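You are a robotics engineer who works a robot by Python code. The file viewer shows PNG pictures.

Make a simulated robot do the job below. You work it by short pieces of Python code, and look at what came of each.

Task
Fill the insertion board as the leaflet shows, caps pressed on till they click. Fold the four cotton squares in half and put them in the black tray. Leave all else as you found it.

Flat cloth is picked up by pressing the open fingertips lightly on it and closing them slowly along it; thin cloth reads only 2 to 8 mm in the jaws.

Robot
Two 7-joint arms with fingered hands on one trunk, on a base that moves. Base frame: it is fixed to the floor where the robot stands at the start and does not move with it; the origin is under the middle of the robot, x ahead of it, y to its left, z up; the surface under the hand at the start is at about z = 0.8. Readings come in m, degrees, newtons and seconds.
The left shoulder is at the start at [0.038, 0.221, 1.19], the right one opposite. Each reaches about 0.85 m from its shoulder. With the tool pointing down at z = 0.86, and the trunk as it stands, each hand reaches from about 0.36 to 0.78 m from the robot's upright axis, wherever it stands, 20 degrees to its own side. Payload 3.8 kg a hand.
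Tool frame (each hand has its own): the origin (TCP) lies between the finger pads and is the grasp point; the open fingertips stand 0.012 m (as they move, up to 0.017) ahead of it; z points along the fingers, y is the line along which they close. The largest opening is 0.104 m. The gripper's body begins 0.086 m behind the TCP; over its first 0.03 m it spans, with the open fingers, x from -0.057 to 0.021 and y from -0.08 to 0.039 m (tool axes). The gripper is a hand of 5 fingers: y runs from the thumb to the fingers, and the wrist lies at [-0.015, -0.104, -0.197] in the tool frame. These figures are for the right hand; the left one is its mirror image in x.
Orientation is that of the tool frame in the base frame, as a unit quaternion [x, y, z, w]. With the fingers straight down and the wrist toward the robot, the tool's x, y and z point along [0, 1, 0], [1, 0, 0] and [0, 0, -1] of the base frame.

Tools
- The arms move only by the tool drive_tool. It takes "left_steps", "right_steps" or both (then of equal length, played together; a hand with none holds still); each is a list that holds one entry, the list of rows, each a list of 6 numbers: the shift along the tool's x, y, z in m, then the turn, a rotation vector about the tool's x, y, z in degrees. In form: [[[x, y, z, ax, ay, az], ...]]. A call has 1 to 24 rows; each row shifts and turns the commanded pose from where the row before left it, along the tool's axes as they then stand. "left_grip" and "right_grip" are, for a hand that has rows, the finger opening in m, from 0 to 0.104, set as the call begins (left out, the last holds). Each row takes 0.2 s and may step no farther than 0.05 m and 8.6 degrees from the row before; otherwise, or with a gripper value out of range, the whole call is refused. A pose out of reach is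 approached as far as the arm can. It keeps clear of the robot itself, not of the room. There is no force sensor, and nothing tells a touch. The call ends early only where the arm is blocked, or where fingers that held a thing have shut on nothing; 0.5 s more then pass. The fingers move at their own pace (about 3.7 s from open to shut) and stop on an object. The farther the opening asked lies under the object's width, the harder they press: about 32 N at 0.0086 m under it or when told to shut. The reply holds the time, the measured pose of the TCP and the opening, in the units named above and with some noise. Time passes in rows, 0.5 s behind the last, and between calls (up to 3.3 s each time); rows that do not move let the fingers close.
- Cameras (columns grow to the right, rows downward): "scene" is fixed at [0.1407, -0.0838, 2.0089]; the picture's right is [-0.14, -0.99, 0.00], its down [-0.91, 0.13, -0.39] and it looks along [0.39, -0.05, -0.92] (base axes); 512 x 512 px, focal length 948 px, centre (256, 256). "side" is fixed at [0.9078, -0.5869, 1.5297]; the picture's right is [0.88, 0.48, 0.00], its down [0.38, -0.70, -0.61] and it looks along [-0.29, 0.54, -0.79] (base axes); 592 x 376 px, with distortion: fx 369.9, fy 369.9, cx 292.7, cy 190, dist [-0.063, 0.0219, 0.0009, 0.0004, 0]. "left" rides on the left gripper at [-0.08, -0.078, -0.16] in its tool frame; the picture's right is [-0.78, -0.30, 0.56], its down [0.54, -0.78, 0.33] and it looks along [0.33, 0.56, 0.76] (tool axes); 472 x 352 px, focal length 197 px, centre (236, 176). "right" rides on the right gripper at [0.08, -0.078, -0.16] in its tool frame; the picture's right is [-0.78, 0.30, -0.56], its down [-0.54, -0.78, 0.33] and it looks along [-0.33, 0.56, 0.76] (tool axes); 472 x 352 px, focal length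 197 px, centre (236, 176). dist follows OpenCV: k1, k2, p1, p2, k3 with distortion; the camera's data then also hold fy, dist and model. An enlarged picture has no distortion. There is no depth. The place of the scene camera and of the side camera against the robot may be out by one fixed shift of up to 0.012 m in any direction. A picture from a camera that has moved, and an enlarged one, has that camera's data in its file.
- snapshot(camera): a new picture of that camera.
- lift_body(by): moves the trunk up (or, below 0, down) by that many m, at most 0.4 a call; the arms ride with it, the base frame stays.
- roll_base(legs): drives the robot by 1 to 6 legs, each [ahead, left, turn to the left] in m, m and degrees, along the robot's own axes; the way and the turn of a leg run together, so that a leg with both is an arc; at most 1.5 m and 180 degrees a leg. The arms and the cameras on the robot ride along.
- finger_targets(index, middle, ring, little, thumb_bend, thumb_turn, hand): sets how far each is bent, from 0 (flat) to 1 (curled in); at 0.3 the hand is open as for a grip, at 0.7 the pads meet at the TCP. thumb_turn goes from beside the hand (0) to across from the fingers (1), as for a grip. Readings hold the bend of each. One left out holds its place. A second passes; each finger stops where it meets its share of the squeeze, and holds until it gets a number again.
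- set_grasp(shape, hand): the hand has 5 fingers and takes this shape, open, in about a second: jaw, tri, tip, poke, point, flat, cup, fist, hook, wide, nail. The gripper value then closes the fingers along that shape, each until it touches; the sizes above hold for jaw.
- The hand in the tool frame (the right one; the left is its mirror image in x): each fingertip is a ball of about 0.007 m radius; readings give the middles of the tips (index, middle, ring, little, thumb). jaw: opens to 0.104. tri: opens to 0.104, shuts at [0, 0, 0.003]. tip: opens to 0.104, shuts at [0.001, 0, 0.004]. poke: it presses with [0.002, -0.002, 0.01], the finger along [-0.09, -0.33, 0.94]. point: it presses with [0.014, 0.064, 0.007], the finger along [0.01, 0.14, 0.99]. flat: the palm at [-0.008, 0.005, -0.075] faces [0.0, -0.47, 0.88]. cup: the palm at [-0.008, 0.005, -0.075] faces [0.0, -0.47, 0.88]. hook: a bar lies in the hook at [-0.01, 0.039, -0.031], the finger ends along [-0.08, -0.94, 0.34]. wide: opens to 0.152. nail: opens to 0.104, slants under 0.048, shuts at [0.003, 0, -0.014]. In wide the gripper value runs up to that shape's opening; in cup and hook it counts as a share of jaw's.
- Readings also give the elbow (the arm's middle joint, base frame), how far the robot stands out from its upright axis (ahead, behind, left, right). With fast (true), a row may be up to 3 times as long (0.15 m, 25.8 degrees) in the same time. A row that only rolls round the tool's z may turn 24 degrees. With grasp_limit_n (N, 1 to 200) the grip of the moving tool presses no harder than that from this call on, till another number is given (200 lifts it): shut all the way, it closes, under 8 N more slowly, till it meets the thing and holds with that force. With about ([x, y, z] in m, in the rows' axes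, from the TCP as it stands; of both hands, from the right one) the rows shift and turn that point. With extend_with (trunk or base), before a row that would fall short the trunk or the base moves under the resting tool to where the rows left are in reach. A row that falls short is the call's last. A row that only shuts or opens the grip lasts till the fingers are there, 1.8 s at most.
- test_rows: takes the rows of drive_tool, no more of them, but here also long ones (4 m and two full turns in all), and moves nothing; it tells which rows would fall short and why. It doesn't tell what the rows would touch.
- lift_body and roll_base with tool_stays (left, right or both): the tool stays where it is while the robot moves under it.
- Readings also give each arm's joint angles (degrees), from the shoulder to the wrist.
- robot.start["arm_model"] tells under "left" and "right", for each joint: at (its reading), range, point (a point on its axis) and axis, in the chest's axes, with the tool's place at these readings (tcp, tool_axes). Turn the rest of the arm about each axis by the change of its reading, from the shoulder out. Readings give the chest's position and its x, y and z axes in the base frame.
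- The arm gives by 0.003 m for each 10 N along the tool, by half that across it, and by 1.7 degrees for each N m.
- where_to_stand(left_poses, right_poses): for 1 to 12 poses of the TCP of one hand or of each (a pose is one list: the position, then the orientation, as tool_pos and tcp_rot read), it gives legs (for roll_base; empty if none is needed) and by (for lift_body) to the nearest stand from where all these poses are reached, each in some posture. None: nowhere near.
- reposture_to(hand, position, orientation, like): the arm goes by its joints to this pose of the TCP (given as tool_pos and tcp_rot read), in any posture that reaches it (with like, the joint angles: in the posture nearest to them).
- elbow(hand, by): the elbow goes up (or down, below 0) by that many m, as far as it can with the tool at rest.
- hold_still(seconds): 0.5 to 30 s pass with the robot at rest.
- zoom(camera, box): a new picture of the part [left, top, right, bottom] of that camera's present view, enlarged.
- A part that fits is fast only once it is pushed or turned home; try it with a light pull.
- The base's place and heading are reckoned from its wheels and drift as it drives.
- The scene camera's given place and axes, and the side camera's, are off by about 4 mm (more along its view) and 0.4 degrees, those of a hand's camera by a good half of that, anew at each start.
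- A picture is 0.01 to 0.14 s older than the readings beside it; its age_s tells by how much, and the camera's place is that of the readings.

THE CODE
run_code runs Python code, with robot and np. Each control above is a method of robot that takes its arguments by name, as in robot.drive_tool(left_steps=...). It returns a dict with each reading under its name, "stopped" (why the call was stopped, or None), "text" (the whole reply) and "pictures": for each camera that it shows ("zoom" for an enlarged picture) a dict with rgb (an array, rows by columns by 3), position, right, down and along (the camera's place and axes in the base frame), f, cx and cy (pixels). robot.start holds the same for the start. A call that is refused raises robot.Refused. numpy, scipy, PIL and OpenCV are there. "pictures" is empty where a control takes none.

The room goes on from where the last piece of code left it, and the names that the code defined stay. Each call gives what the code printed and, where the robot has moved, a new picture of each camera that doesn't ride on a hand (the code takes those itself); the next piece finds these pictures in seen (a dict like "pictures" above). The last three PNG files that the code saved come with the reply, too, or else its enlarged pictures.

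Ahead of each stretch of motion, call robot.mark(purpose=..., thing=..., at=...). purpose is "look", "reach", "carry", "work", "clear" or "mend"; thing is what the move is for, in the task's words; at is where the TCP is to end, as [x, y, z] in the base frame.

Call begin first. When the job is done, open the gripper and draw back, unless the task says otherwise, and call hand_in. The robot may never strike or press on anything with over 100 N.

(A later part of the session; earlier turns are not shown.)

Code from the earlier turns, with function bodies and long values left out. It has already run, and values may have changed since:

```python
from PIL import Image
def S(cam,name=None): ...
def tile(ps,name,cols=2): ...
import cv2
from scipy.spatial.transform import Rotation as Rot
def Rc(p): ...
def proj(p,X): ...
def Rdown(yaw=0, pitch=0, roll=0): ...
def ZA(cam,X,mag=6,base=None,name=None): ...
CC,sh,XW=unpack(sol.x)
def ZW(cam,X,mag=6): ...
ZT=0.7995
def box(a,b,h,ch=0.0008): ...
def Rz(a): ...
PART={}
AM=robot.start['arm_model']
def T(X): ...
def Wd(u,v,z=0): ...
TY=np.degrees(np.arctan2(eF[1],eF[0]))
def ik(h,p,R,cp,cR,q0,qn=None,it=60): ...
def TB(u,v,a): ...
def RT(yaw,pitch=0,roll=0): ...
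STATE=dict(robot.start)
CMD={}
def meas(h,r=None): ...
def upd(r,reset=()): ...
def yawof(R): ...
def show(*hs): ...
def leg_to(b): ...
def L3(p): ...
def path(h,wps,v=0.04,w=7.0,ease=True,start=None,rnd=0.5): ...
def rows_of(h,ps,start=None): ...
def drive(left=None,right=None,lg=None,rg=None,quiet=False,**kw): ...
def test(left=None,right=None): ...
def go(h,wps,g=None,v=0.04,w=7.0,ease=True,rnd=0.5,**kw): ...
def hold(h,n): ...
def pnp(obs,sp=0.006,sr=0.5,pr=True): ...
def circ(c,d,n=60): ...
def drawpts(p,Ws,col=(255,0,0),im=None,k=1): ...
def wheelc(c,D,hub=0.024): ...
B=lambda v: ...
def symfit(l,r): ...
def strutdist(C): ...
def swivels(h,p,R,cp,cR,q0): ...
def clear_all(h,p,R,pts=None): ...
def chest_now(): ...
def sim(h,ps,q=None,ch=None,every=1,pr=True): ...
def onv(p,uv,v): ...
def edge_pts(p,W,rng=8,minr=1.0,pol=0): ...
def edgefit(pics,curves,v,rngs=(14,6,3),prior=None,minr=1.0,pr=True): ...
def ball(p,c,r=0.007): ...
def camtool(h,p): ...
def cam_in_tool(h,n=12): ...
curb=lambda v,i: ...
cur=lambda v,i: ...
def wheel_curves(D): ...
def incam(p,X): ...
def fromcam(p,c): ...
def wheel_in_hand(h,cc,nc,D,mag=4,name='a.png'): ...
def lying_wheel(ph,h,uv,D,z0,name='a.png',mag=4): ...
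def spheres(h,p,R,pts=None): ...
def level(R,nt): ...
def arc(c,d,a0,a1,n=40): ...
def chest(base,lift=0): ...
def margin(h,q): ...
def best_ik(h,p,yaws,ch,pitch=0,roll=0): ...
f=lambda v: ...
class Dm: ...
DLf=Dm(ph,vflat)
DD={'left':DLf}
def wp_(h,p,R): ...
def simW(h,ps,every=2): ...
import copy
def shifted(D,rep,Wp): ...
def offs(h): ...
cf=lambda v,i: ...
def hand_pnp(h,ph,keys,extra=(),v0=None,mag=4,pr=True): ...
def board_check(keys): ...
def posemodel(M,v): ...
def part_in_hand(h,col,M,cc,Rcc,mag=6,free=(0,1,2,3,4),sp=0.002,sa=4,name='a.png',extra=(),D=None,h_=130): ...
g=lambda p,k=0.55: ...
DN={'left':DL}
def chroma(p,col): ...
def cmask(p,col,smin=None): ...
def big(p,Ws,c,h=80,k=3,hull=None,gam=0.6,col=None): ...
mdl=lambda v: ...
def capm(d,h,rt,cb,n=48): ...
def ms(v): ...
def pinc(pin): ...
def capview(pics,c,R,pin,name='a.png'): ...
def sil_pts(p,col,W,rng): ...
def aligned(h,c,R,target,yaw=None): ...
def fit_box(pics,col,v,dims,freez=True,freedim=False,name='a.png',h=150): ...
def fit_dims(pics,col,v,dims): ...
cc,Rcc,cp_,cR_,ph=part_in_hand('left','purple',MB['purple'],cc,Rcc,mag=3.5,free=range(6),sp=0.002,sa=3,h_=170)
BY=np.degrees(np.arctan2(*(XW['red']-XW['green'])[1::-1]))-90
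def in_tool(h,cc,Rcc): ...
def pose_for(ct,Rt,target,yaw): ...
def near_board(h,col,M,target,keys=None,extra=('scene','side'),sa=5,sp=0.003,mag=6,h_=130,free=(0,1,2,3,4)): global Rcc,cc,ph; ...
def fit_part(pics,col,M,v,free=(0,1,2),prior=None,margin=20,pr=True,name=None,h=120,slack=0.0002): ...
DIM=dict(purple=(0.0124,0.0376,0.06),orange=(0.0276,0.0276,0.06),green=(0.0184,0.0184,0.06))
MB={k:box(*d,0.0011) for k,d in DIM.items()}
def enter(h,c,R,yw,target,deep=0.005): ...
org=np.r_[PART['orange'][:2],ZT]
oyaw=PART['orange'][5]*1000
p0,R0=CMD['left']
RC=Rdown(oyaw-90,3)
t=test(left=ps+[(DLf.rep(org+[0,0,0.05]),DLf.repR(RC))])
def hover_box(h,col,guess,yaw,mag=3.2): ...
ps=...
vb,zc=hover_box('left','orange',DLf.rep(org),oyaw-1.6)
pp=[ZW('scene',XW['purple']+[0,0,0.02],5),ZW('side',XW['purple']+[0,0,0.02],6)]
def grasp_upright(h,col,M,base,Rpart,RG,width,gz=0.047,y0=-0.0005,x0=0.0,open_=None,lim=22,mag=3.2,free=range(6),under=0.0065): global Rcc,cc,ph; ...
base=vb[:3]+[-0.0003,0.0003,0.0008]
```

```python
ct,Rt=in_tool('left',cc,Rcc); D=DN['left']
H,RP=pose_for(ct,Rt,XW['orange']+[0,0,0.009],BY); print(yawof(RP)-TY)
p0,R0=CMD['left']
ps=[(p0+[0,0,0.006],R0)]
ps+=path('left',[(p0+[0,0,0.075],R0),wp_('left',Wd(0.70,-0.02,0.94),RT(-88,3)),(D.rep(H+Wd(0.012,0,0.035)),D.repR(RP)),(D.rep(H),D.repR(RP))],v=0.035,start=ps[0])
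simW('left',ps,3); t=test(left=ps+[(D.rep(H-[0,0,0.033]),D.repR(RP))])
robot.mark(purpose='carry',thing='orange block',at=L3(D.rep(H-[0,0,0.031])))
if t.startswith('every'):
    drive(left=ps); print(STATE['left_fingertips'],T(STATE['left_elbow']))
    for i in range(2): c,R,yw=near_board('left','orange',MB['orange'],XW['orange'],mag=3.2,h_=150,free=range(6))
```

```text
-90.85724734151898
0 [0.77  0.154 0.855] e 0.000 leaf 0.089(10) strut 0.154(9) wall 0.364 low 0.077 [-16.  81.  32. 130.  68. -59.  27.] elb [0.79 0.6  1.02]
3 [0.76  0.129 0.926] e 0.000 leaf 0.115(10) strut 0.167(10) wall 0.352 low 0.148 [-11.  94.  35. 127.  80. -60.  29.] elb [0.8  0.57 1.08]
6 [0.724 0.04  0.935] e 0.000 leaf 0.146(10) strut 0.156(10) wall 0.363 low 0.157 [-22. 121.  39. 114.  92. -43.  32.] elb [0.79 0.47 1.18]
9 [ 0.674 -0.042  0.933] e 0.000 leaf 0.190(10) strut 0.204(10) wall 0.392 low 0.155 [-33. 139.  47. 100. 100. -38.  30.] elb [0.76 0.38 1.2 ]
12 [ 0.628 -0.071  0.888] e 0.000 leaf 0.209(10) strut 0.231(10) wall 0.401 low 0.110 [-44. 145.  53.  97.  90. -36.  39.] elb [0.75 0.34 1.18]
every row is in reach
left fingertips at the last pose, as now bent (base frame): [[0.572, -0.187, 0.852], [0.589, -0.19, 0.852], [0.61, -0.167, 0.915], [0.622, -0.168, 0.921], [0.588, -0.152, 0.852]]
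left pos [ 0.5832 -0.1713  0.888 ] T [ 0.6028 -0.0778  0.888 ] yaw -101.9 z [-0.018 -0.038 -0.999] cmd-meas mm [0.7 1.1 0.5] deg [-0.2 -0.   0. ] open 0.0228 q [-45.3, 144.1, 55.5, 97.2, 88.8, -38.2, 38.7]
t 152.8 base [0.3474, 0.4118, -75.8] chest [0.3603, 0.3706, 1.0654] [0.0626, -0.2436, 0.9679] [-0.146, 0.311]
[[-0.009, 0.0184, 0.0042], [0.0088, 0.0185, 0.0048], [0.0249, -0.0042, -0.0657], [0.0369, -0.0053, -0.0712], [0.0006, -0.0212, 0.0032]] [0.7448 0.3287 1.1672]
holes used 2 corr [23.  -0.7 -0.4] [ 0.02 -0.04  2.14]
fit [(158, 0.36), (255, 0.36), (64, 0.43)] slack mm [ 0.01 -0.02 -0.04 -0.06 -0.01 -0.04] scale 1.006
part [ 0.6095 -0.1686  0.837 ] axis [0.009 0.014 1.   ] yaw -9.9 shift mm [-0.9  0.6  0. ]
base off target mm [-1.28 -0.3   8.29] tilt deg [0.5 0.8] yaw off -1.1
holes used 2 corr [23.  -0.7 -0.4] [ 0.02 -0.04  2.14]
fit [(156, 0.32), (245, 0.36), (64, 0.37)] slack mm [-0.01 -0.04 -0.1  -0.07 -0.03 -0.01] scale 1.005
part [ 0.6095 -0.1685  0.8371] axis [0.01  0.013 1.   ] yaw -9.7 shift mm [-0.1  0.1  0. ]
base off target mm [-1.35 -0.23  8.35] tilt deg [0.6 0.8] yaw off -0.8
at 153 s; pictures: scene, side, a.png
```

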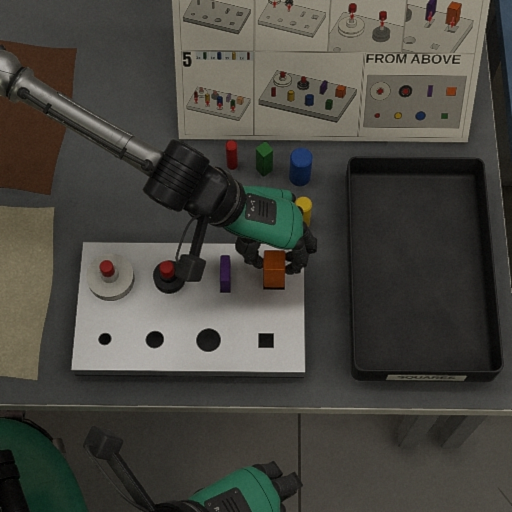

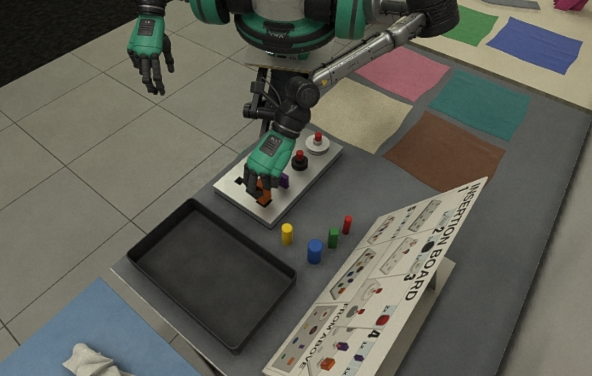

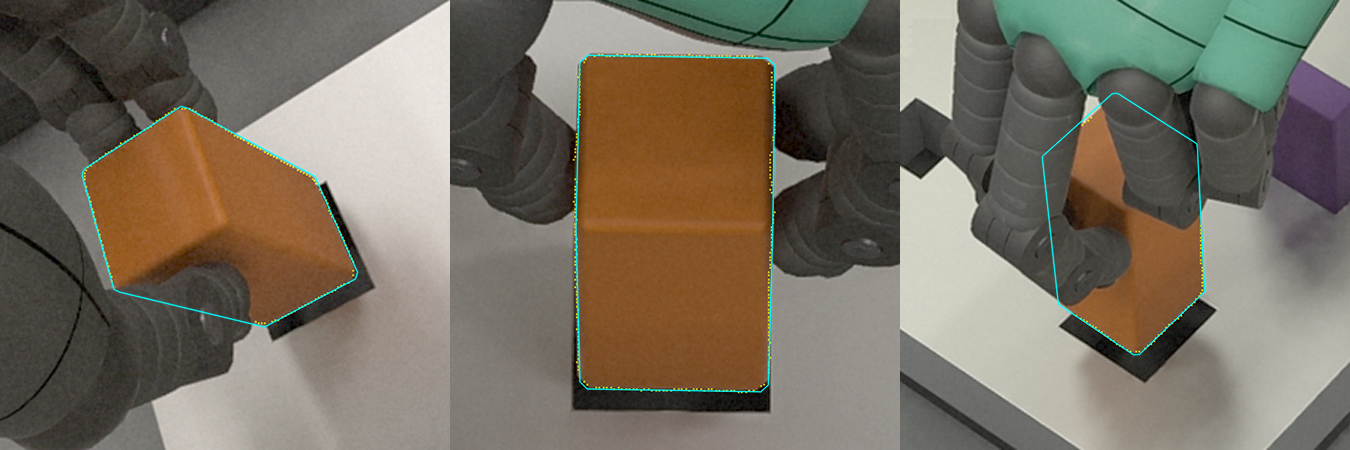

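```python
def insert(h,c,R,yw,target,open_,thing):
    o0=offs(h)[2]
    enter(h,c,R,yw,target)
    if offs(h)[2]-o0<-0.0013: print('RESISTS'); return False
    p0,R0=CMD[h]
    drive(**{h:[(p0-[0,0,z],R0) for z in(0.006,0.012,0.016,0.019)]})
    d=offs(h)[2]-o0; print('give mm',d*1000)
    if d<-0.004: print('STUCK?'); return False
    robot.mark(purpose='clear',thing=thing,at=L3(CMD[h][0]+[0,0,0.05]))
    drive(**{h:hold(h,1),('lg' if h=='left' else 'rg'):open_},quiet=True); print(STATE[h+'_opening']); return True
ok=insert('left',c,R,yw,XW['orange'],0.044,'orange block')
pp=[ZW('scene',XW['orange']+[0,0,0.02],5),ZW('side',XW['orange']+[0,0,0.02],6)]
tile([big(p,[],XW['orange']+[0,0,0.02],h=130,k=1.5,hull=MB['orange']@Rz(BY).T+XW['orange']-[0,0,0.022]) for p in pp],'b.png')
```

```text
left pos [ 0.5845 -0.1713  0.875 ] T [ 0.6041 -0.0776  0.875 ] yaw -101.3 z [-0.003 -0.028 -1.   ] cmd-meas mm [0.3 0.6 0.1] deg [-0.1  0.3  0.1] open 0.0228 q [-45.9, 145.2, 54.3, 97.0, 87.2, -38.0, 40.7]
t 153.9 base [0.3473, 0.4118, -75.8] chest [0.3601, 0.3708, 1.0655] [0.0624, -0.2434, 0.9679] [-0.146, 0.311]
left pos [ 0.5846 -0.1714  0.8576] T [ 0.6042 -0.0777  0.8576] yaw -101.3 z [-0.003 -0.03  -1.   ] cmd-meas mm [ 0.2  0.7 -1.5] deg [0.  0.2 0.1] open 0.0228 q [-47.3, 145.7, 53.1, 97.0, 84.6, -36.1, 42.9]
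t 155.2 base [0.3473, 0.4118, -75.8] chest [0.3599, 0.371, 1.0656] [0.0622, -0.243, 0.968] [-0.146, 0.311]
give mm -1.9710441923985744
0.0426
at 157 s; pictures: scene, side, b.png
```

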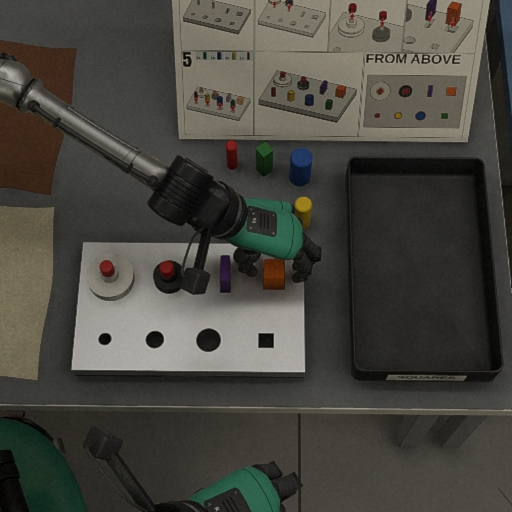

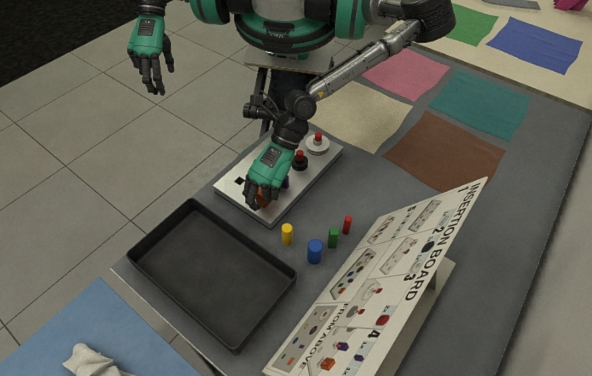

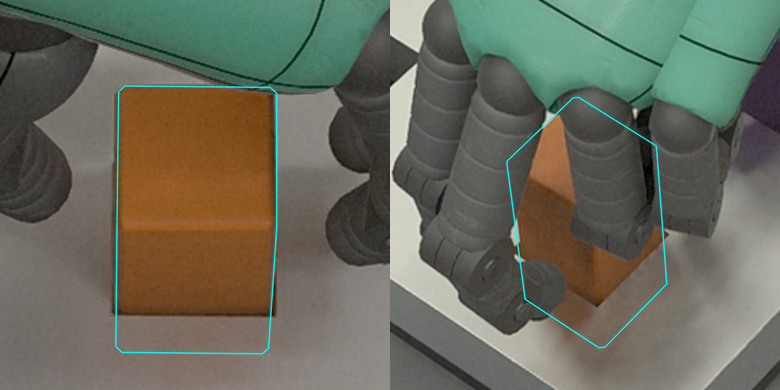

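```python
PG={k:np.r_[PART[k][:2],ZT] for k in('green','blue','yellow','red')}; gyaw=PART['green'][5]*1000
TG=dict(gp=(PG['green']+[0,0,0.05],(gyaw-TY-90,)),bp=(PG['blue']+[0,0,0.05],(-30,)),yp=(PG['yellow']+[0,0,0.05],(-40,)),rp=(PG['red']+[0,0,0.05],(-40,)),
        gh=(XW['green']+[0,0,0.03],(-90,)),gh0=(XW['green']+[0,0,0.03],(0,)),bh=(XW['blue']+[0,0,0.03],(-50,)),yh=(XW['yellow']+[0,0,0.03],(-55,)),rh=(XW['red']+[0,0,0.03],(-65,)))
for u_,v_,hd,lift in ((0.12,0.05,-25,0),(0.10,0.03,-30,0),(0.11,0.08,-35,0)):
        ch=chest(TB(u_,v_,hd),lift); s=''
        for k,(p_,ys) in TG.items():
            m,y,q,pts=best_ik('left',p_,ys,ch); s+=' %s %s %s|'%(k,round(m),None if q is None else np.round(q[[1,3,5]]).astype(int))
        print(u_,v_,hd,lift,T(ch[0]+ch[1]@[0.04,0.221,0]).round(3),s)
D=DN['left']; bx=STATE['robot x, y, heading']; print('true base',T(D.W(np.array([bx[0],bx[1],0]))),bx[2]+np.degrees(Rot.from_matrix(D.R).as_rotvec()[2])-TY)
```

```text
0.12 0.05 -25 0 [0.248 0.234 1.189]  gp 55 [ 32  60 -52]| bp 47 [ 24  62 -57]| yp 55 [ 32  82 -60]| rp 62 [ 39  68 -53]| gh 30 [ 52 114 -55]| gh0 10 [  33  120 -105]| bh 11 [ 54 133 -68]| yh 8 [ 85 136 -42]| rh 10 [ 61 134 -54]|
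0.1 0.03 -30 0 [0.243 0.202 1.189]  gp 61 [ 41  63 -51]| bp 56 [ 33  66 -57]| yp 57 [ 42  85 -58]| rp 64 [ 47  70 -51]| gh 27 [ 63 117 -51]| gh0 12 [  44  124 -103]| bh 9 [ 79 135 -50]| yh 7 [ 65 137 -51]| rh 11 [ 50 133 -58]|
0.11 0.08 -35 0 [0.268 0.239 1.189]  gp 64 [ 43  67 -51]| bp 56 [ 34  67 -59]| yp 55 [ 41  86 -60]| rp 63 [ 50  75 -52]| gh 27 [ 49 117 -65]| gh0 8 [  39  121 -107]| bh 8 [ 62 136 -65]| yh 4 [ 95 140 -37]| rh 6 [ 40 138 -65]|
true base [ 0.2853  0.4549 -0.0004] -64.64805945666343
at 157 s; pictures: none, as the robot has not moved
```

```python
def base_rep(b,D):
    p=D.rep(np.array([b[0],b[1],0.9])); return [p[0],p[1],b[2]-np.degrees(Rot.from_matrix(D.R).as_rotvec()[2])]
def flat(D,at):
    E=copy.copy(D); a=Rot.from_matrix(D.R).as_rotvec()[2]; E.R=Rz(np.degrees(a)); E.t=D.W(at)-E.R@at; return E
p0,R0=CMD['left']
drive(left=path('left',[(p0+[0,0,0.065],R0)],v=0.035),quiet=True)
b=base_rep(TB(0.08,0.05,-25),DLf); print(leg_to(b))
robot.mark(purpose='reach',thing='green peg',at=L3(DLf.rep(PG['green']+[0,0,0.05])))
r=upd(robot.roll_base(legs=[leg_to(b)]),('left','right'))
if not r['stopped']:
    r=upd(robot.lift_body(by=0.12,tool_stays='left'),('left','right'))
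show(); print(T(r['left_elbow']),T(r['right_elbow']))
ph=S('left'); tile([ph,S('right')],'a.png')
```

```text
[0.14460872458403404, -0.44408366090865514, 40.175847080831886]
left pos [ 0.6291 -0.2413  0.9214] T [ 0.6591 -0.1397  0.9214] yaw -60.2 z [ 0.016 -0.023 -1.   ] cmd-meas mm [0. 0. 0.] deg [0. 0. 0.] open 0.0426 q [-63.1, 146.9, 60.1, 88.2, 83.5, -37.8, 36.9]
right pos [ 0.3266 -0.3746  1.0757] T [ 0.3813 -0.3188  1.0757] yaw -29.6 z [-0.005  0.004 -1.   ] cmd-meas mm [0. 0. 0.] deg [0. 0. 0.] open 0.0708 q [-26.7, 113.4, 56.6, 128.2, 87.1, -70.0, 55.7]
t 162.7 base [0.0695, 0.0494, -34.5] chest [0.0781, 0.0386, 1.1478] [0.1202, -0.083, 0.9893] [-0.221, 0.236]
[0.4869 0.2494 1.2111] [-0.0163 -0.4391  1.2461]
at 163 s; pictures: scene, side, a.png
```

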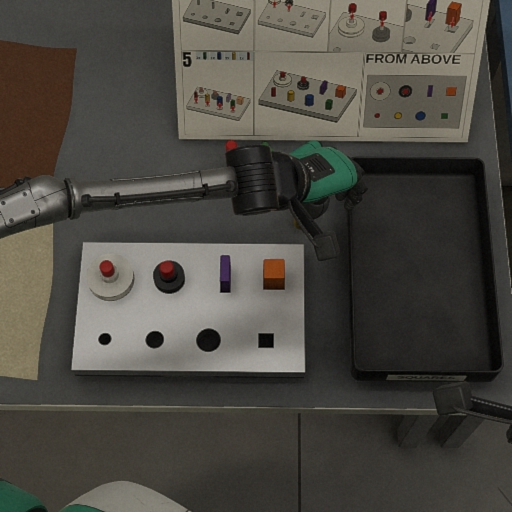

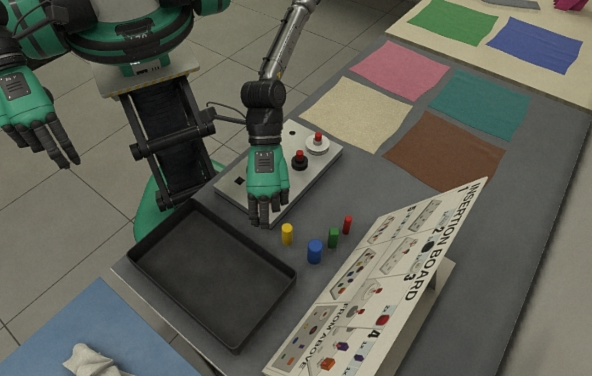

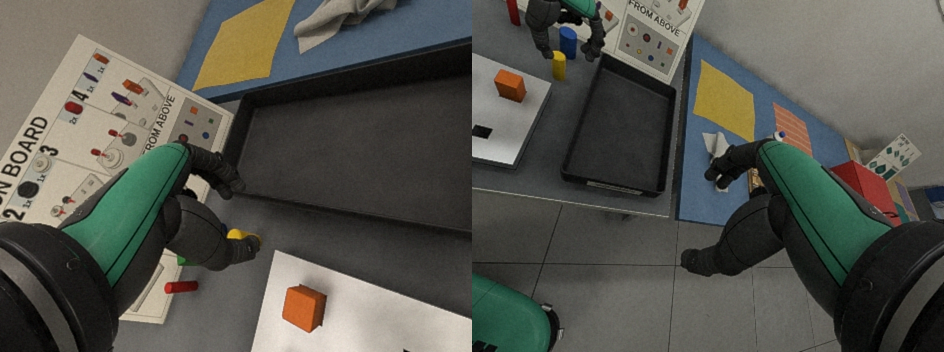

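```python
import inspect
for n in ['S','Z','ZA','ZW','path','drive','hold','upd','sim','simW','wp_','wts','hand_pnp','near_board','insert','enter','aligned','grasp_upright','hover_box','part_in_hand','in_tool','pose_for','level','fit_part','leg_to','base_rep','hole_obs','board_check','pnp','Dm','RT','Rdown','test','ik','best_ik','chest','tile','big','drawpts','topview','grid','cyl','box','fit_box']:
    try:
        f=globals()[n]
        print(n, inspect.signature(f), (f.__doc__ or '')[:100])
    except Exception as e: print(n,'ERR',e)
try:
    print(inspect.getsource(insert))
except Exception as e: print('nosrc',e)
```

```text
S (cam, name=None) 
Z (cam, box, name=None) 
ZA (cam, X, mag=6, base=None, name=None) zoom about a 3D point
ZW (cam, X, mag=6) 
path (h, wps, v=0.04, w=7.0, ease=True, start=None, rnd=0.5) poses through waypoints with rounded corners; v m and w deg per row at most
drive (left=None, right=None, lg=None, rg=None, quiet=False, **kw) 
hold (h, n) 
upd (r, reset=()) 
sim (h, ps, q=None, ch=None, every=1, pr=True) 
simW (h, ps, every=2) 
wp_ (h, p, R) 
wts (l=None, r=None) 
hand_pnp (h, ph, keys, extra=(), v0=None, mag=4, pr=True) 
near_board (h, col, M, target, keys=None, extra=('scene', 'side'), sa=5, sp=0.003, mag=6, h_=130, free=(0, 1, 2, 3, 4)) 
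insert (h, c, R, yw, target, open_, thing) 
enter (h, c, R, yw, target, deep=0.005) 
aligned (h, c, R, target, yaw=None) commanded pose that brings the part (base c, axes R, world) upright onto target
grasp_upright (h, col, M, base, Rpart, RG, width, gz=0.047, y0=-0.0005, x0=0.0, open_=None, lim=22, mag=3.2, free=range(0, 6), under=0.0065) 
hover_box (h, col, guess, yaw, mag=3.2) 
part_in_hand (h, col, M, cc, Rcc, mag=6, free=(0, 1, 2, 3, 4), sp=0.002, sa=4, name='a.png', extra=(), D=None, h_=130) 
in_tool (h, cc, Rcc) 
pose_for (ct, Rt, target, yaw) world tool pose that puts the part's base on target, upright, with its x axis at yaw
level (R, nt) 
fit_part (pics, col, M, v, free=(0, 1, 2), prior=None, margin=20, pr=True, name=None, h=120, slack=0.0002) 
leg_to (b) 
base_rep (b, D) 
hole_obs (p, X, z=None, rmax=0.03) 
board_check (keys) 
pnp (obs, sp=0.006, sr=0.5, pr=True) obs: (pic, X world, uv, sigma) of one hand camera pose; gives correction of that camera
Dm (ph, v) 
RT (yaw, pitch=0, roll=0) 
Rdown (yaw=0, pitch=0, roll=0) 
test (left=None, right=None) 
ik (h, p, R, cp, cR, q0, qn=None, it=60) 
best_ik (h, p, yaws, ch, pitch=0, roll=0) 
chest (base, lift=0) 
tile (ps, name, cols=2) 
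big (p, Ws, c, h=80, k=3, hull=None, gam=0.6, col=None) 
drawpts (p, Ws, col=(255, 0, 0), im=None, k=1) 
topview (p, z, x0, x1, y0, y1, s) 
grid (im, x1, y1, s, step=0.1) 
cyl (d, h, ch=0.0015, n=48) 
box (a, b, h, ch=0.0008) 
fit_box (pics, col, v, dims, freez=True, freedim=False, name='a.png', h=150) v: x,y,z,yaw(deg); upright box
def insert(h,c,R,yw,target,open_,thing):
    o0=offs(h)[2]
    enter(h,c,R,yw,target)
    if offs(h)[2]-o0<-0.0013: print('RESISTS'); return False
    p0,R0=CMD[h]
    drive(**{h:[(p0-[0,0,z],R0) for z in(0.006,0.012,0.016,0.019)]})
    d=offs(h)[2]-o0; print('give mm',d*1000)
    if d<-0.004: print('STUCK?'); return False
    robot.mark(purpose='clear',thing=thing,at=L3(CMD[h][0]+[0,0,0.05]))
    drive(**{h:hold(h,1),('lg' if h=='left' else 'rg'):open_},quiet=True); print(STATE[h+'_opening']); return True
at 163 s; pictures: none, as the robot has not moved
```

```python
ps=[S(c) for c in('scene','side','left','right')]
tile([ps[0]['rgb'],ps[1]['rgb']],'a.png',2)
Image.fromarray(cv2.resize(g(ps[2]['rgb'],0.7) if callable(g) else ps[2]['rgb'],None,fx=2,fy=2)).save('b.png')
Image.fromarray(cv2.resize(g(ps[3]['rgb'],0.7) if callable(g) else ps[3]['rgb'],None,fx=2,fy=2)).save('c.png')
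print({k:v for k,v in STATE.items() if k!='text'})
print(AM['left']['range'])
```

```text
Traceback (most recent call last):
  File "code115", line 4, in <module>
    Image.fromarray(cv2.resize(g(ps[2]['rgb'],0.7) if callable(g) else ps[2]['rgb'],None,fx=2,fy=2)).save('b.png')
                               ~^^^^^^^^^^^^^^^^^^
  File "code70", line 3, in <lambda>
    g=lambda p,k=0.55:(255*(p['rgb']/255.)**k).astype(np.uint8)
                            ~^^^^^^^
IndexError: only integers, slices (`:`), ellipsis (`...`), numpy.newaxis (`None`) and integer or boolean arrays are valid indices
at 163 s; pictures: a.png
```

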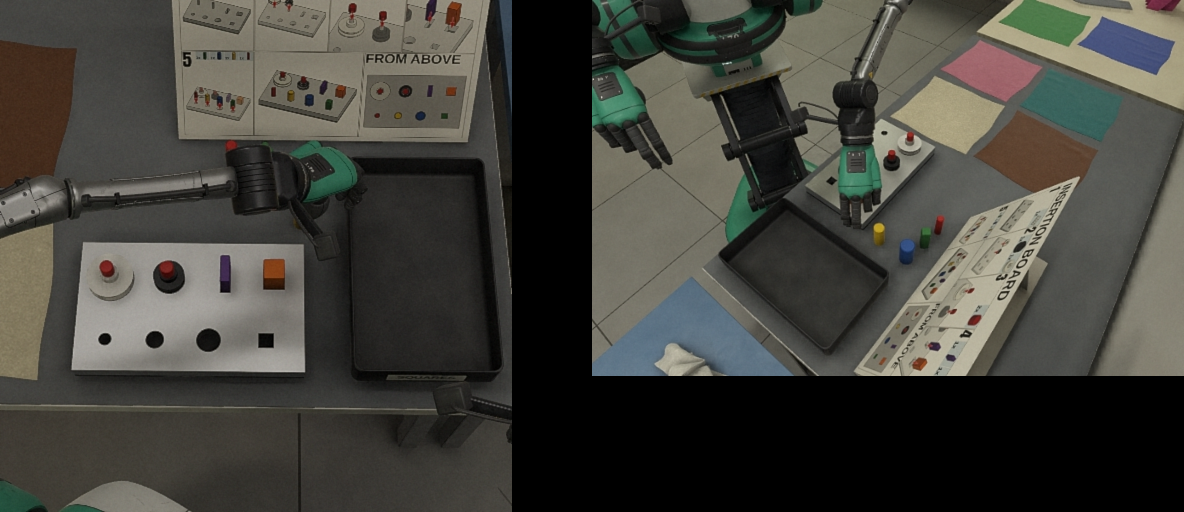

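```python
Image.fromarray(cv2.resize(g(ps[2],0.7),None,fx=2,fy=2)).save('b.png')
Image.fromarray(cv2.resize(g(ps[3],0.7),None,fx=2,fy=2)).save('c.png')
print({k:v for k,v in STATE.items() if k!='text'})
print(AM['left']['range'])
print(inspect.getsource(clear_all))
```

```text
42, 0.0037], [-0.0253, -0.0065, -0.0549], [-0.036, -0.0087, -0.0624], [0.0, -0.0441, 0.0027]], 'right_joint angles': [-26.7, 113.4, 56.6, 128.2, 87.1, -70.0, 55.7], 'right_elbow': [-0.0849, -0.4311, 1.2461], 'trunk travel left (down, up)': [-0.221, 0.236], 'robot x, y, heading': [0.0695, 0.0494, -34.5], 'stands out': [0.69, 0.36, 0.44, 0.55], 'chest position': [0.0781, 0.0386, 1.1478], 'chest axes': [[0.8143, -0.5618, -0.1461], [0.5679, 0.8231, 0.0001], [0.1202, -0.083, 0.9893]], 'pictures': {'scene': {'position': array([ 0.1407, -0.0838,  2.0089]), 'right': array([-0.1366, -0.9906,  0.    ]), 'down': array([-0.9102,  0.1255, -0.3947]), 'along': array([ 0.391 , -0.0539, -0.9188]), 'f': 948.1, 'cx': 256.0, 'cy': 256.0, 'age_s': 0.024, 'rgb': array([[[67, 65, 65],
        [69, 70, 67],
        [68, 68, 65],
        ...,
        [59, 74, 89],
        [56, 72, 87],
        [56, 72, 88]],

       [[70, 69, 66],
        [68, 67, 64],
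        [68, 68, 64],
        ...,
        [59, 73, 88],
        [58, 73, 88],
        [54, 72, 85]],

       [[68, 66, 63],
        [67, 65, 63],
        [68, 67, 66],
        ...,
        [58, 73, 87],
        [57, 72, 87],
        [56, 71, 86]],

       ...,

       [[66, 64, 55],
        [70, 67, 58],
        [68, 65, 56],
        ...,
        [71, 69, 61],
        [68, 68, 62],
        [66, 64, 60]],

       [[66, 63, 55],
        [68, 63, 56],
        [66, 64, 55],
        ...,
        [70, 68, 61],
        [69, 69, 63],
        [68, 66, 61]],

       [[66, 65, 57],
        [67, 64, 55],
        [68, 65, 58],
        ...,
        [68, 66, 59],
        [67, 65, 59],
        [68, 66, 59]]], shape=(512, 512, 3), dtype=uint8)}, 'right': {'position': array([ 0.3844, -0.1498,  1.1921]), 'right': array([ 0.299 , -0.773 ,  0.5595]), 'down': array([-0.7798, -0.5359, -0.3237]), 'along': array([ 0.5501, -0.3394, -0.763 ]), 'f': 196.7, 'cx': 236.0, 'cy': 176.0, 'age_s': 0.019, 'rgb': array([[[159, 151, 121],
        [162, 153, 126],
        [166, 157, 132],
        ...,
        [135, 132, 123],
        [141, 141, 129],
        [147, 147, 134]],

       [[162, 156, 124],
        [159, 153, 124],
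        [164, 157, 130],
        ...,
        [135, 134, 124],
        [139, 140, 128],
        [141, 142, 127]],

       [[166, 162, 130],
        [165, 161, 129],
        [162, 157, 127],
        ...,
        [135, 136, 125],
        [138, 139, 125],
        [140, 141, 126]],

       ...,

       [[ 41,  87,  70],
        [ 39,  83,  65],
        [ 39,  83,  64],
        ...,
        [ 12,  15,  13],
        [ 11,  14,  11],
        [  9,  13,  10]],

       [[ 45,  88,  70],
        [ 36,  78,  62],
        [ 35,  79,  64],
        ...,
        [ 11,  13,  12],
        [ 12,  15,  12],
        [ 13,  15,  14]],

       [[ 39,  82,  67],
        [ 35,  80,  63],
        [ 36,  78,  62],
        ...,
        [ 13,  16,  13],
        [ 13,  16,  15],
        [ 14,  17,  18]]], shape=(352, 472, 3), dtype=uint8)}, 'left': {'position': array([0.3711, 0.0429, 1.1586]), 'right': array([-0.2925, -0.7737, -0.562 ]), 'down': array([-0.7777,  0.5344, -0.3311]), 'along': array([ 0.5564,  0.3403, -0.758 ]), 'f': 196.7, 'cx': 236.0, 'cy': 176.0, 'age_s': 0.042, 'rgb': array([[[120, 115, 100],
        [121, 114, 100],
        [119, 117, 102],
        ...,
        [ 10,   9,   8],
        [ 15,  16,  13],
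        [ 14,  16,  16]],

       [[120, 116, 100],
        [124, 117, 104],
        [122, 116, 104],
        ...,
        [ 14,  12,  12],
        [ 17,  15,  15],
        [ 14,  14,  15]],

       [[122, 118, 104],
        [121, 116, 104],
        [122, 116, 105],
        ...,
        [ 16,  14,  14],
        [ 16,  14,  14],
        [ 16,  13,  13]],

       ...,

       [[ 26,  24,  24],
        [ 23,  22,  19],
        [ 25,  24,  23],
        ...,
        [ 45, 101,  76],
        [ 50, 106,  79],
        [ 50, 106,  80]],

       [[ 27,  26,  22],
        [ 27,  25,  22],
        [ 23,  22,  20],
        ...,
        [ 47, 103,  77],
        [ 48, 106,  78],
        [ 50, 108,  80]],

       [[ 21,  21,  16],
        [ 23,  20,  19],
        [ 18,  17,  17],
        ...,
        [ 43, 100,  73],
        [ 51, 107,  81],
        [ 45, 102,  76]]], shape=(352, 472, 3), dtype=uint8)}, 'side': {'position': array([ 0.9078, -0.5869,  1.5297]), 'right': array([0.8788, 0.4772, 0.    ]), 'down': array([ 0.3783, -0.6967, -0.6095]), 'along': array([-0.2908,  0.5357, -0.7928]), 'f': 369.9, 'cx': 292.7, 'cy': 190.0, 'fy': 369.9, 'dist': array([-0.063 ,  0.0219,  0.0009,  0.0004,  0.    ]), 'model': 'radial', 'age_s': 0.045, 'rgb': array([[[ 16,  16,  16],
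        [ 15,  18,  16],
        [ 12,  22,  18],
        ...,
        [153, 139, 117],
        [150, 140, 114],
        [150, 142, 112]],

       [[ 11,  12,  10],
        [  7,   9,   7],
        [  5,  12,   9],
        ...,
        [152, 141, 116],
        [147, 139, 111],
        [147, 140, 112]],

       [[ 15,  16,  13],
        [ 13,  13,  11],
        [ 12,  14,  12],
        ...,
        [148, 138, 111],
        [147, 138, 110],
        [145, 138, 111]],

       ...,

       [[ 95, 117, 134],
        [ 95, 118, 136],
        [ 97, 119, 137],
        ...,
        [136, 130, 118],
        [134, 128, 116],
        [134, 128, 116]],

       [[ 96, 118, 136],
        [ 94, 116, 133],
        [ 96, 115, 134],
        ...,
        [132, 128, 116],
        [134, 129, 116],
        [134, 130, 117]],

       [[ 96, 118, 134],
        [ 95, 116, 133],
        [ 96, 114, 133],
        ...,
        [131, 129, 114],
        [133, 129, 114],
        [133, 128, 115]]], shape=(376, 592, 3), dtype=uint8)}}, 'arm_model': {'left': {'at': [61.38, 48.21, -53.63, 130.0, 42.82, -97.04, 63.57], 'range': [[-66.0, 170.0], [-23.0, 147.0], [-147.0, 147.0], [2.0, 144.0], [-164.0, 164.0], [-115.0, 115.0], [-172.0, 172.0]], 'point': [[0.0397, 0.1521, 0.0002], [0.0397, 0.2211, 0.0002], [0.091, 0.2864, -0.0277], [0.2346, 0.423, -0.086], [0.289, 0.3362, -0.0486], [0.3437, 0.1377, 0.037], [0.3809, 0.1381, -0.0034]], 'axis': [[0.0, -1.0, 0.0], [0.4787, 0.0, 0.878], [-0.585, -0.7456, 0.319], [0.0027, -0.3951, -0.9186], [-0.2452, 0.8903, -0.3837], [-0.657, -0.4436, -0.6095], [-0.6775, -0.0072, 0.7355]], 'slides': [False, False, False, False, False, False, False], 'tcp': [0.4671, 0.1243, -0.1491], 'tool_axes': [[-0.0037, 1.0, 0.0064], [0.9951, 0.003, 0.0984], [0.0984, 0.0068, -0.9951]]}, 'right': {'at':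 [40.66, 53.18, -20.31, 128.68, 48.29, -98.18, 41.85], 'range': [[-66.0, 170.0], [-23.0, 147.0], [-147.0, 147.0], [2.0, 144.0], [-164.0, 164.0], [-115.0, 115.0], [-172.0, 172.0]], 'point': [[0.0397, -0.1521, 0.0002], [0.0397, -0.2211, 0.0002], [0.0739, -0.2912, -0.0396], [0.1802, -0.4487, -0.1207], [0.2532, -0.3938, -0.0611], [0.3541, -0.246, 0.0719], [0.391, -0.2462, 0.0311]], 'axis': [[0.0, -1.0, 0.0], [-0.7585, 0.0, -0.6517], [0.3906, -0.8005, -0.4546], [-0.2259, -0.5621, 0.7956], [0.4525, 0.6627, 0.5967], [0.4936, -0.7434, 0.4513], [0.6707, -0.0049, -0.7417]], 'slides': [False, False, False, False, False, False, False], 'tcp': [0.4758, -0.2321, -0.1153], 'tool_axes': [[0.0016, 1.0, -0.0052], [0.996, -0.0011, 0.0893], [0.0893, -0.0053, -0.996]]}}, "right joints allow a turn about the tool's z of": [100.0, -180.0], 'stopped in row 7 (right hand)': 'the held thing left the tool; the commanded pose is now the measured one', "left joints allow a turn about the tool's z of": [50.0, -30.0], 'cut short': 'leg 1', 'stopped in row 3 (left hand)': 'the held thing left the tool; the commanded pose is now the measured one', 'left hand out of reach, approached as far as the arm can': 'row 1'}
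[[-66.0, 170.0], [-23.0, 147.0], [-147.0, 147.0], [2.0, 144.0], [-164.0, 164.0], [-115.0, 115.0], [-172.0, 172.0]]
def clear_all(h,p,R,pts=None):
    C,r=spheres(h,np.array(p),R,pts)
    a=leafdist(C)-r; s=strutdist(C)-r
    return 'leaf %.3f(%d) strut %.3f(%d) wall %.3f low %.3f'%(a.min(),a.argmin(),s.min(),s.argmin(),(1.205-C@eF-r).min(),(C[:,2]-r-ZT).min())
at 163 s; pictures: b.png, c.png
```

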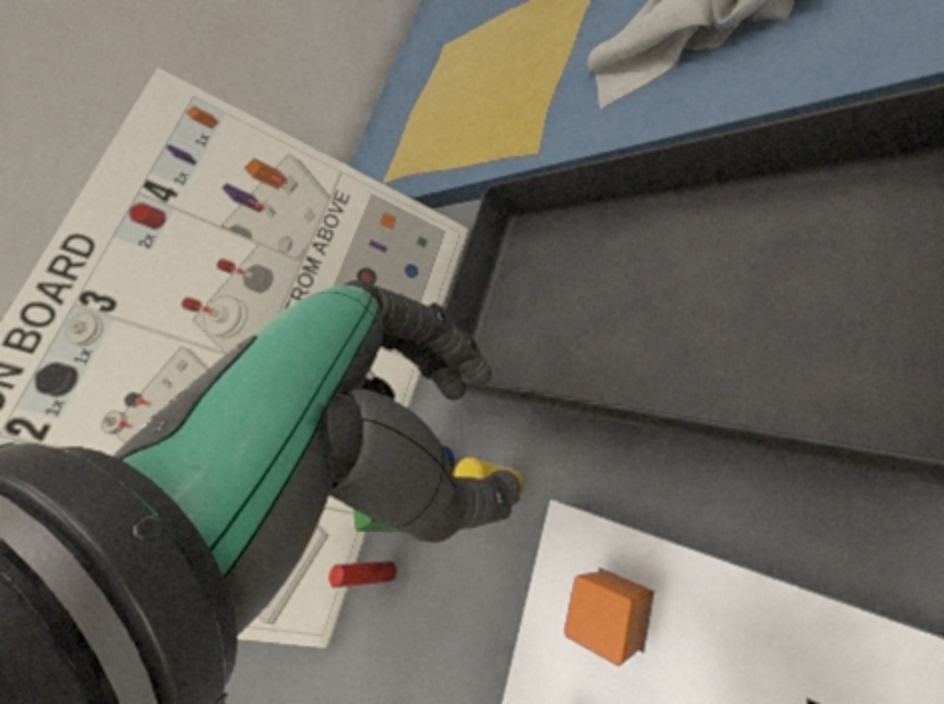

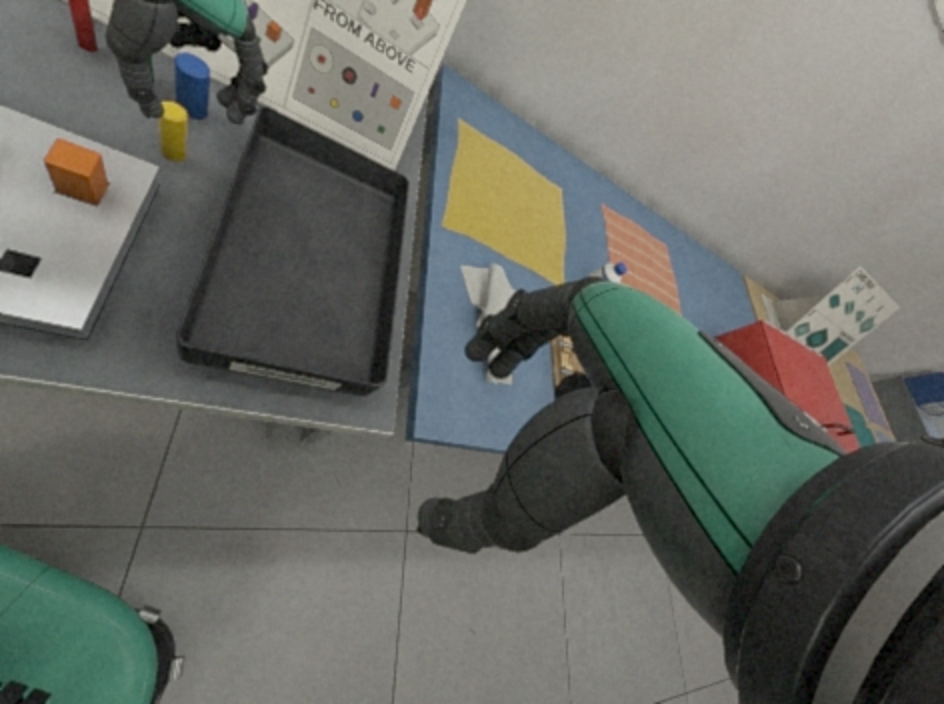

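```python
STATE.pop('pictures',None); STATE.pop('arm_model',None)
for k in ['b_fl','b_fr','b_nl','leaf_l','leaf_r','orange','purple']: print(k,XW[k],T(XW[k]).round(3))
ph=S('left'); pw=DN['left'].pic(ph)
ims=[]
for X in [XW['b_fr'],XW['leaf_r'],XW['leaf_l'],PG['red']+[0,0,0.03],XW['orange']+[0,0,0.02]]:
    z=ZA('left',X,4,pw); zw=DN['left'].pic(z)
    im=g(z,0.7).copy(); u,v=proj(zw,X)[0]; cv2.circle(im,(int(u),int(v)),4,(255,0,0),1); ims.append(im); print(u,v,z['rgb'].shape)
tile(ims,'a.png',3)
print(np.degrees(Rot.from_matrix(DN['left'].R).as_rotvec()),DN['left'].W(meas('left')[0])-meas('left')[0])
```

```text
b_fl [0.7024 0.0811 0.8287] [0.681 0.19  0.829]
b_fr [ 0.6558 -0.2157  0.8287] [ 0.682 -0.11   0.829]
b_nl [0.5248 0.1088 0.8287] [0.501 0.19  0.829]
leaf_l [ 0.8597 -0.066   0.8041] [0.859 0.07  0.804]
leaf_r [ 0.7937 -0.4819  0.8041] [ 0.859 -0.352  0.804]
orange [ 0.6108 -0.1683  0.8287] [ 0.63  -0.07   0.829]
purple [ 0.6209 -0.104   0.8287] [ 0.63  -0.005  0.829]
236.08464344745857 176.17903711426135 (352, 472, 3)
235.83052640372142 175.9912319317367 (352, 472, 3)
236.10122373965345 212.8260435759904 (352, 472, 3)
235.88531626139056 176.0011838973833 (352, 472, 3)
235.90514985916496 175.98669705371248 (352, 472, 3)
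[ 0.0198 -0.0387  2.1359] [ 0.0293  0.0034 -0.0004]
at 163 s; pictures: a.png
```

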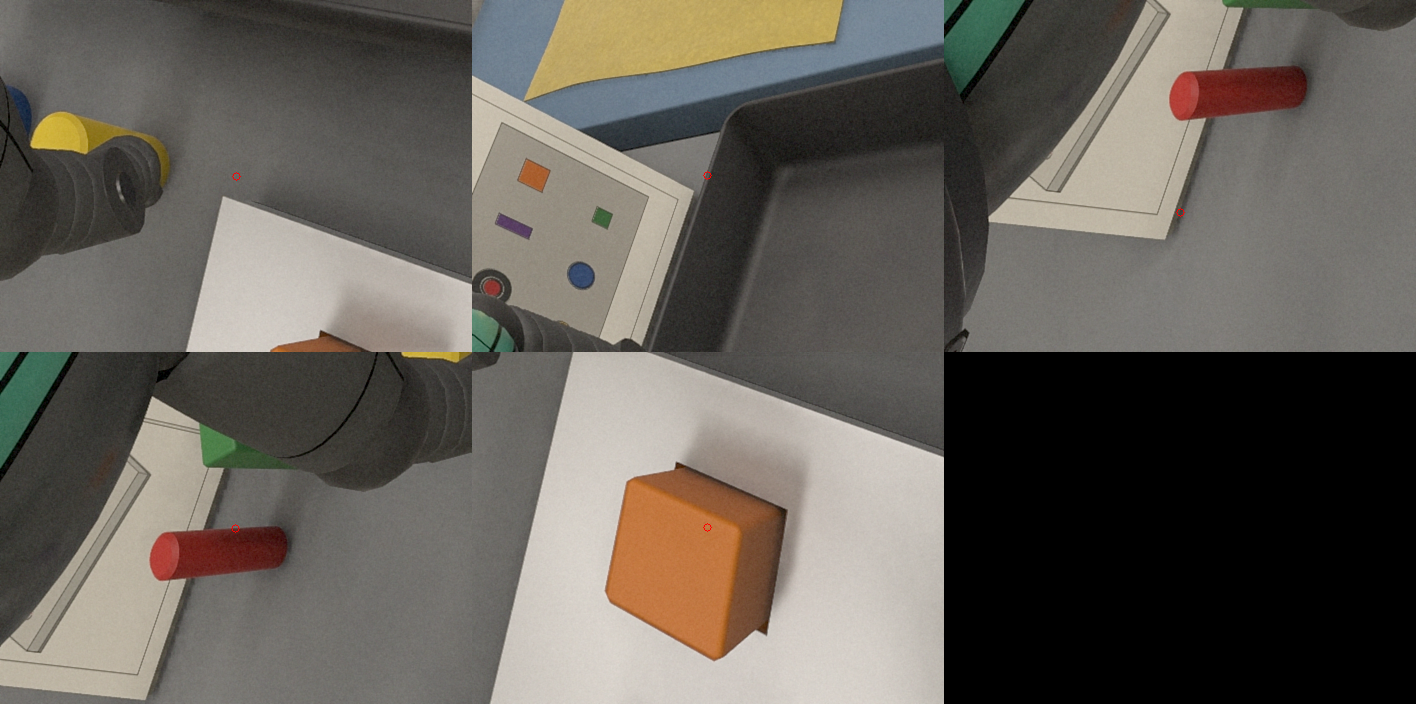

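```python
obs=[]
for X,uv in [(XW['b_fr'],(223,196.5)),(XW['leaf_r'],(694.5-472,191)),(XW['leaf_l'],(1165.5-944,239.5))]:
    z=ZA('left',X,4,pw); obs.append((z,X,np.array(uv),0.8))
vp=pnp(obs,0.02,0.7)
DN['left']=Dm(ph,vp); DD['left']=flat(DN['left'],meas('left')[0]); 
print(np.degrees(Rot.from_matrix(DN['left'].R).as_rotvec()),DN['left'].W(meas('left')[0])-meas('left')[0])
# right cam via green hole and corners
pr_=S('right'); DN['right']=copy.copy(DN['left']); prw=DN['right'].pic(pr_)
ims=[];b_nr=XW['b_fr']+XW['b_nl']-XW['b_fl']
for X in [XW['b_fr'],XW['leaf_r'],b_nr,XW['green']]:
    z=ZA('right',X,5,prw); zw=DN['right'].pic(z)
    im=g(z,0.7).copy(); u,v=proj(zw,X)[0]; cv2.circle(im,(int(u),int(v)),4,(255,0,0),1); ims.append(im); print(u,v,z['rgb'].shape)
tile(ims,'a.png',2)
```

```text
pnp [26.3 -4.7 -2. ] [-0.29  0.2   1.36] res [-0.  -0.  -0.  -0.   0.1  0. ]
[-0.2929  0.1992  1.3616] [ 0.0265 -0.0029 -0.0022]
236.10613688265528 175.9605879295596 (352, 472, 3)
236.11773022548752 175.95134599944828 (352, 472, 3)
184.47250569449807 175.85245333058634 (352, 472, 3)
27.205503073724913 176.18379180454826 (352, 472, 3)
at 163 s; pictures: a.png
```

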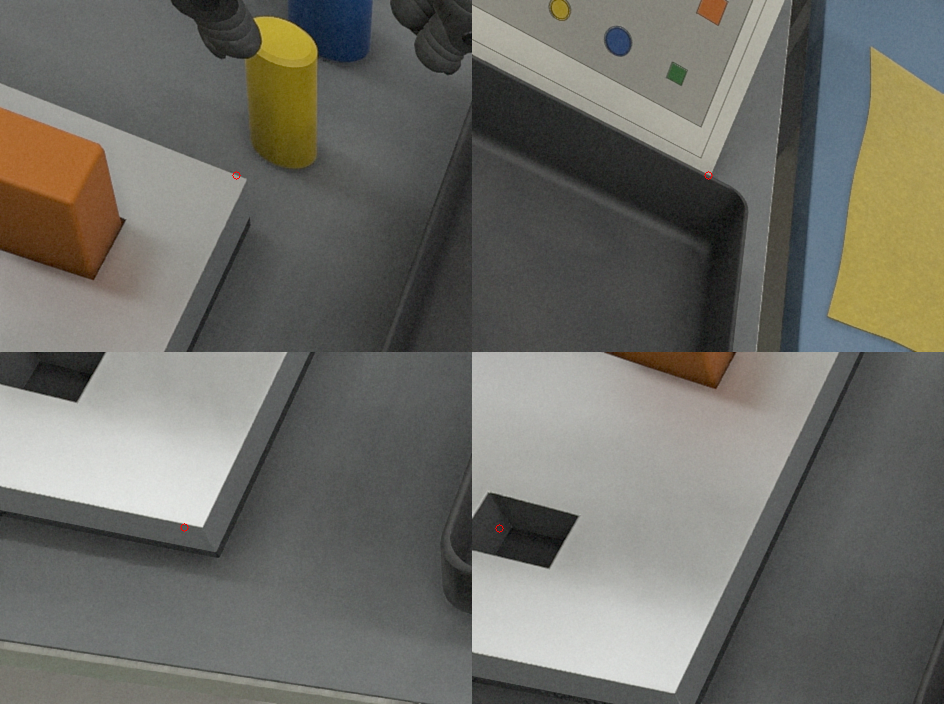

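```python
h='left'
print(gyaw, T(PG['green']),T(PG['blue']),T(PG['yellow']),T(PG['red']))
psi=gyaw-90-TY; print(psi)
RG=RT(psi,3)
G=PG['green']+[0,0,0.047]
ps1=path(h,[wp_(h,G+[0,0,0.07],RG),wp_(h,G+[0,0,0.035],RG)])
ps2=path(h,[wp_(h,G,RG)],start=ps1[-1])
RH=RT(-90+BY-TY,3)
H=XW['green']+[0,0,0.047]
ps3=path(h,[wp_(h,G+[0,0,0.09],RG),wp_(h,H+[0,0,0.06],RH),wp_(h,H+[0,0,-0.02],RH)],start=ps2[-1])
simW(h,ps1+ps2+ps3)
print(len(ps1),len(ps2),len(ps3))
test(left=(ps1+ps2+ps3)[:24])
```

```text
30.558170620728305 [ 0.8126 -0.0555  0.7995] [ 0.8005 -0.1069  0.7995] [ 0.7281 -0.1092  0.7995] [ 0.8187 -0.0093  0.7995]
-50.42579782657725
0 [ 0.704 -0.127  0.919] e 0.003 leaf 0.151(10) strut 0.188(10) wall 0.439 low 0.140 [-64. 145.  61.  86.  86. -37.  32.] elb [0.5  0.26 1.2 ]
2 [ 0.763 -0.088  0.918] e 0.000 leaf 0.099(10) strut 0.124(10) wall 0.379 low 0.139 [-64. 145.  56.  75. 103. -33.  11.] elb [0.51 0.26 1.2 ]
4 [ 0.813 -0.056  0.898] e 0.014 leaf 0.046(10) strut 0.062(10) wall 0.330 low 0.120 [-64. 145.  49.  67. 122. -28.  -8.] elb [0.51 0.26 1.2 ]
6 [ 0.813 -0.056  0.846] e 0.032 leaf 0.021(10) strut 0.041(10) wall 0.330 low 0.069 [-64. 145.  42.  72. 124. -19.  -7.] elb [0.51 0.26 1.19]
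8 [ 0.811 -0.056  0.905] e 0.011 leaf 0.051(10) strut 0.066(10) wall 0.332 low 0.128 [-64. 145.  50.  67. 121. -29.  -8.] elb [0.51 0.26 1.2 ]
10 [ 0.753 -0.057  0.936] e 0.000 leaf 0.117(10) strut 0.131(10) wall 0.390 low 0.159 [-58. 140.  51.  79. 121. -32. -11.] elb [0.5  0.29 1.22]
12 [ 0.679 -0.058  0.936] e 0.000 leaf 0.182(10) strut 0.196(10) wall 0.465 low 0.158 [-54. 134.  50.  94. 118. -32. -14.] elb [0.48 0.32 1.23]
14 [ 0.606 -0.06   0.936] e 0.000 leaf 0.248(10) strut 0.263(10) wall 0.539 low 0.158 [-51. 129.  50. 107. 116. -32. -18.] elb [0.47 0.34 1.23]
16 [ 0.545 -0.061  0.909] e 0.000 leaf 0.291(10) strut 0.306(10) wall 0.596 low 0.131 [-52. 127.  49. 116. 113. -29. -20.] elb [0.47 0.35 1.22]
18 [ 0.543 -0.061  0.856] e 0.000 leaf 0.272(10) strut 0.287(10) wall 0.597 low 0.078 [-58. 130.  46. 114. 110. -22. -21.] elb [0.48 0.33 1.2 ]
6 1 12
left hand would fall short: row 5, 6, 7 (row 5: joint 1, 2 at its end (1 is at the shoulder); short by 0.005 m and 0.0 degrees; another posture of the arm reaches the last pose; with extend_with the robot looks for a place from which the rows are in reach)
left fingertips at the last pose, as now bent (base frame): [[0.489, -0.166, 0.854], [0.507, -0.17, 0.855], [0.529, -0.134, 0.913], [0.54, -0.134, 0.919], [0.508, -0.11, 0.853]]
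at 163 s; pictures: scene, side
```

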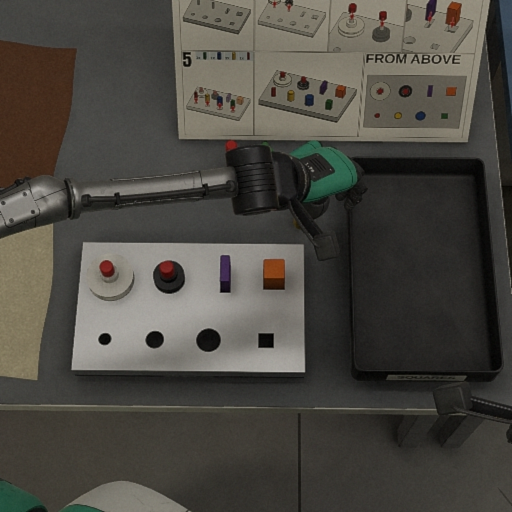

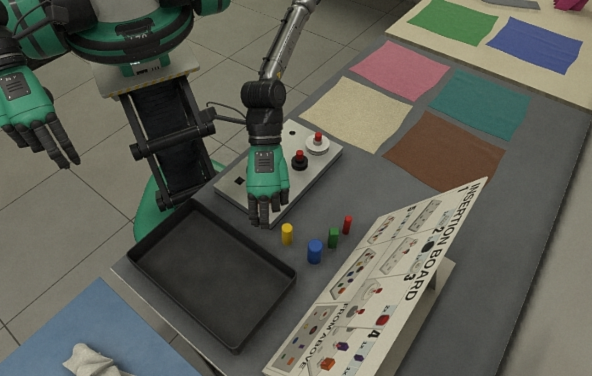

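```python
bw=DD['left'].W(np.array([0.0695,0.0494,0.9])); print('base true',T(bw),-34.5+1.36-TY)
q0=np.array(STATE['left_joint angles'])
print(chest((0.0695,0.0494,-34.5),-0.043)[0],chest_now()[0])
tasks=[('green',PG['green'],[-50.5]),('blue',PG['blue'],[-30,-50,-70]),('yellow',PG['yellow'],[-30,-50,-70]),('red',PG['red'],[-30,-50,-70]),
 ('Hg',XW['green']-[0,0,0.022],[-90]),('Hb',XW['blue']-[0,0,0.022],[-50]),('Hy',XW['yellow']-[0,0,0.022],[-55]),('Hr',XW['red']-[0,0,0.022],[-65])]
def evalstand(b,lift,q0=q0,pr=False):
    ch=chest(b,lift); worst=1e9
    for n,X,ys in tasks:
        best=-1e9
        for y in ys:
            m=1e9;q=q0
            for dz in(0.13,0.047):
                q,e,pts=ik('left',X+[0,0,dz],RT(y,3),*ch,q,qn=[-40,125,50,90,90,-40,10],it=50)
                m=min(m,margin('left',q) if e<0.001 else -e*1000)
            if pr: print(n,y,round(m,1),q.round(),T(pts[3]).round(2))
            best=max(best,m)
        worst=min(worst,best)
    return worst
for lift in(-0.043,-0.12,-0.2):
  for a in(-25,-35,-45):
    print(lift,a,[[round(evalstand(TB(u,v,a),lift)) for v in(-0.15,-0.05,0.05)] for u in(0.1,0.17,0.24)])
```

```text
base true [0.0829 0.0467 0.8978] -24.123968447305554
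[0.0813 0.0413 1.1479] [0.0781 0.0386 1.1478]
-0.043 -25 [[-5, -16, -44], [-57, -73, -63], [-104, -129, -118]]
-0.043 -35 [[-17, -40, -33], [-64, -96, -89], [-103, -151, -145]]
-0.043 -45 [[-19, -54, -53], [-60, -108, -107], [-90, -156, -161]]
-0.12 -25 [[-20, -37, -29], [-70, -94, -85], [-112, -150, -140]]
-0.12 -35 [[-26, -57, -51], [-69, -112, -108], [-100, -164, -163]]
-0.12 -45 [[-21, -65, -72], [-56, -115, -127], [-92, -154, -176]]
-0.2 -25 [[-24, -46, -39], [-69, -97, -90], [-105, -145, -136]]
-0.2 -35 [[-23, -60, -57], [-61, -109, -108], [-96, -154, -155]]
-0.2 -45 [[-10, -61, -75], [-41, -105, -123], [-82, -136, -158]]
at 163 s; pictures: none, as the robot has not moved
```

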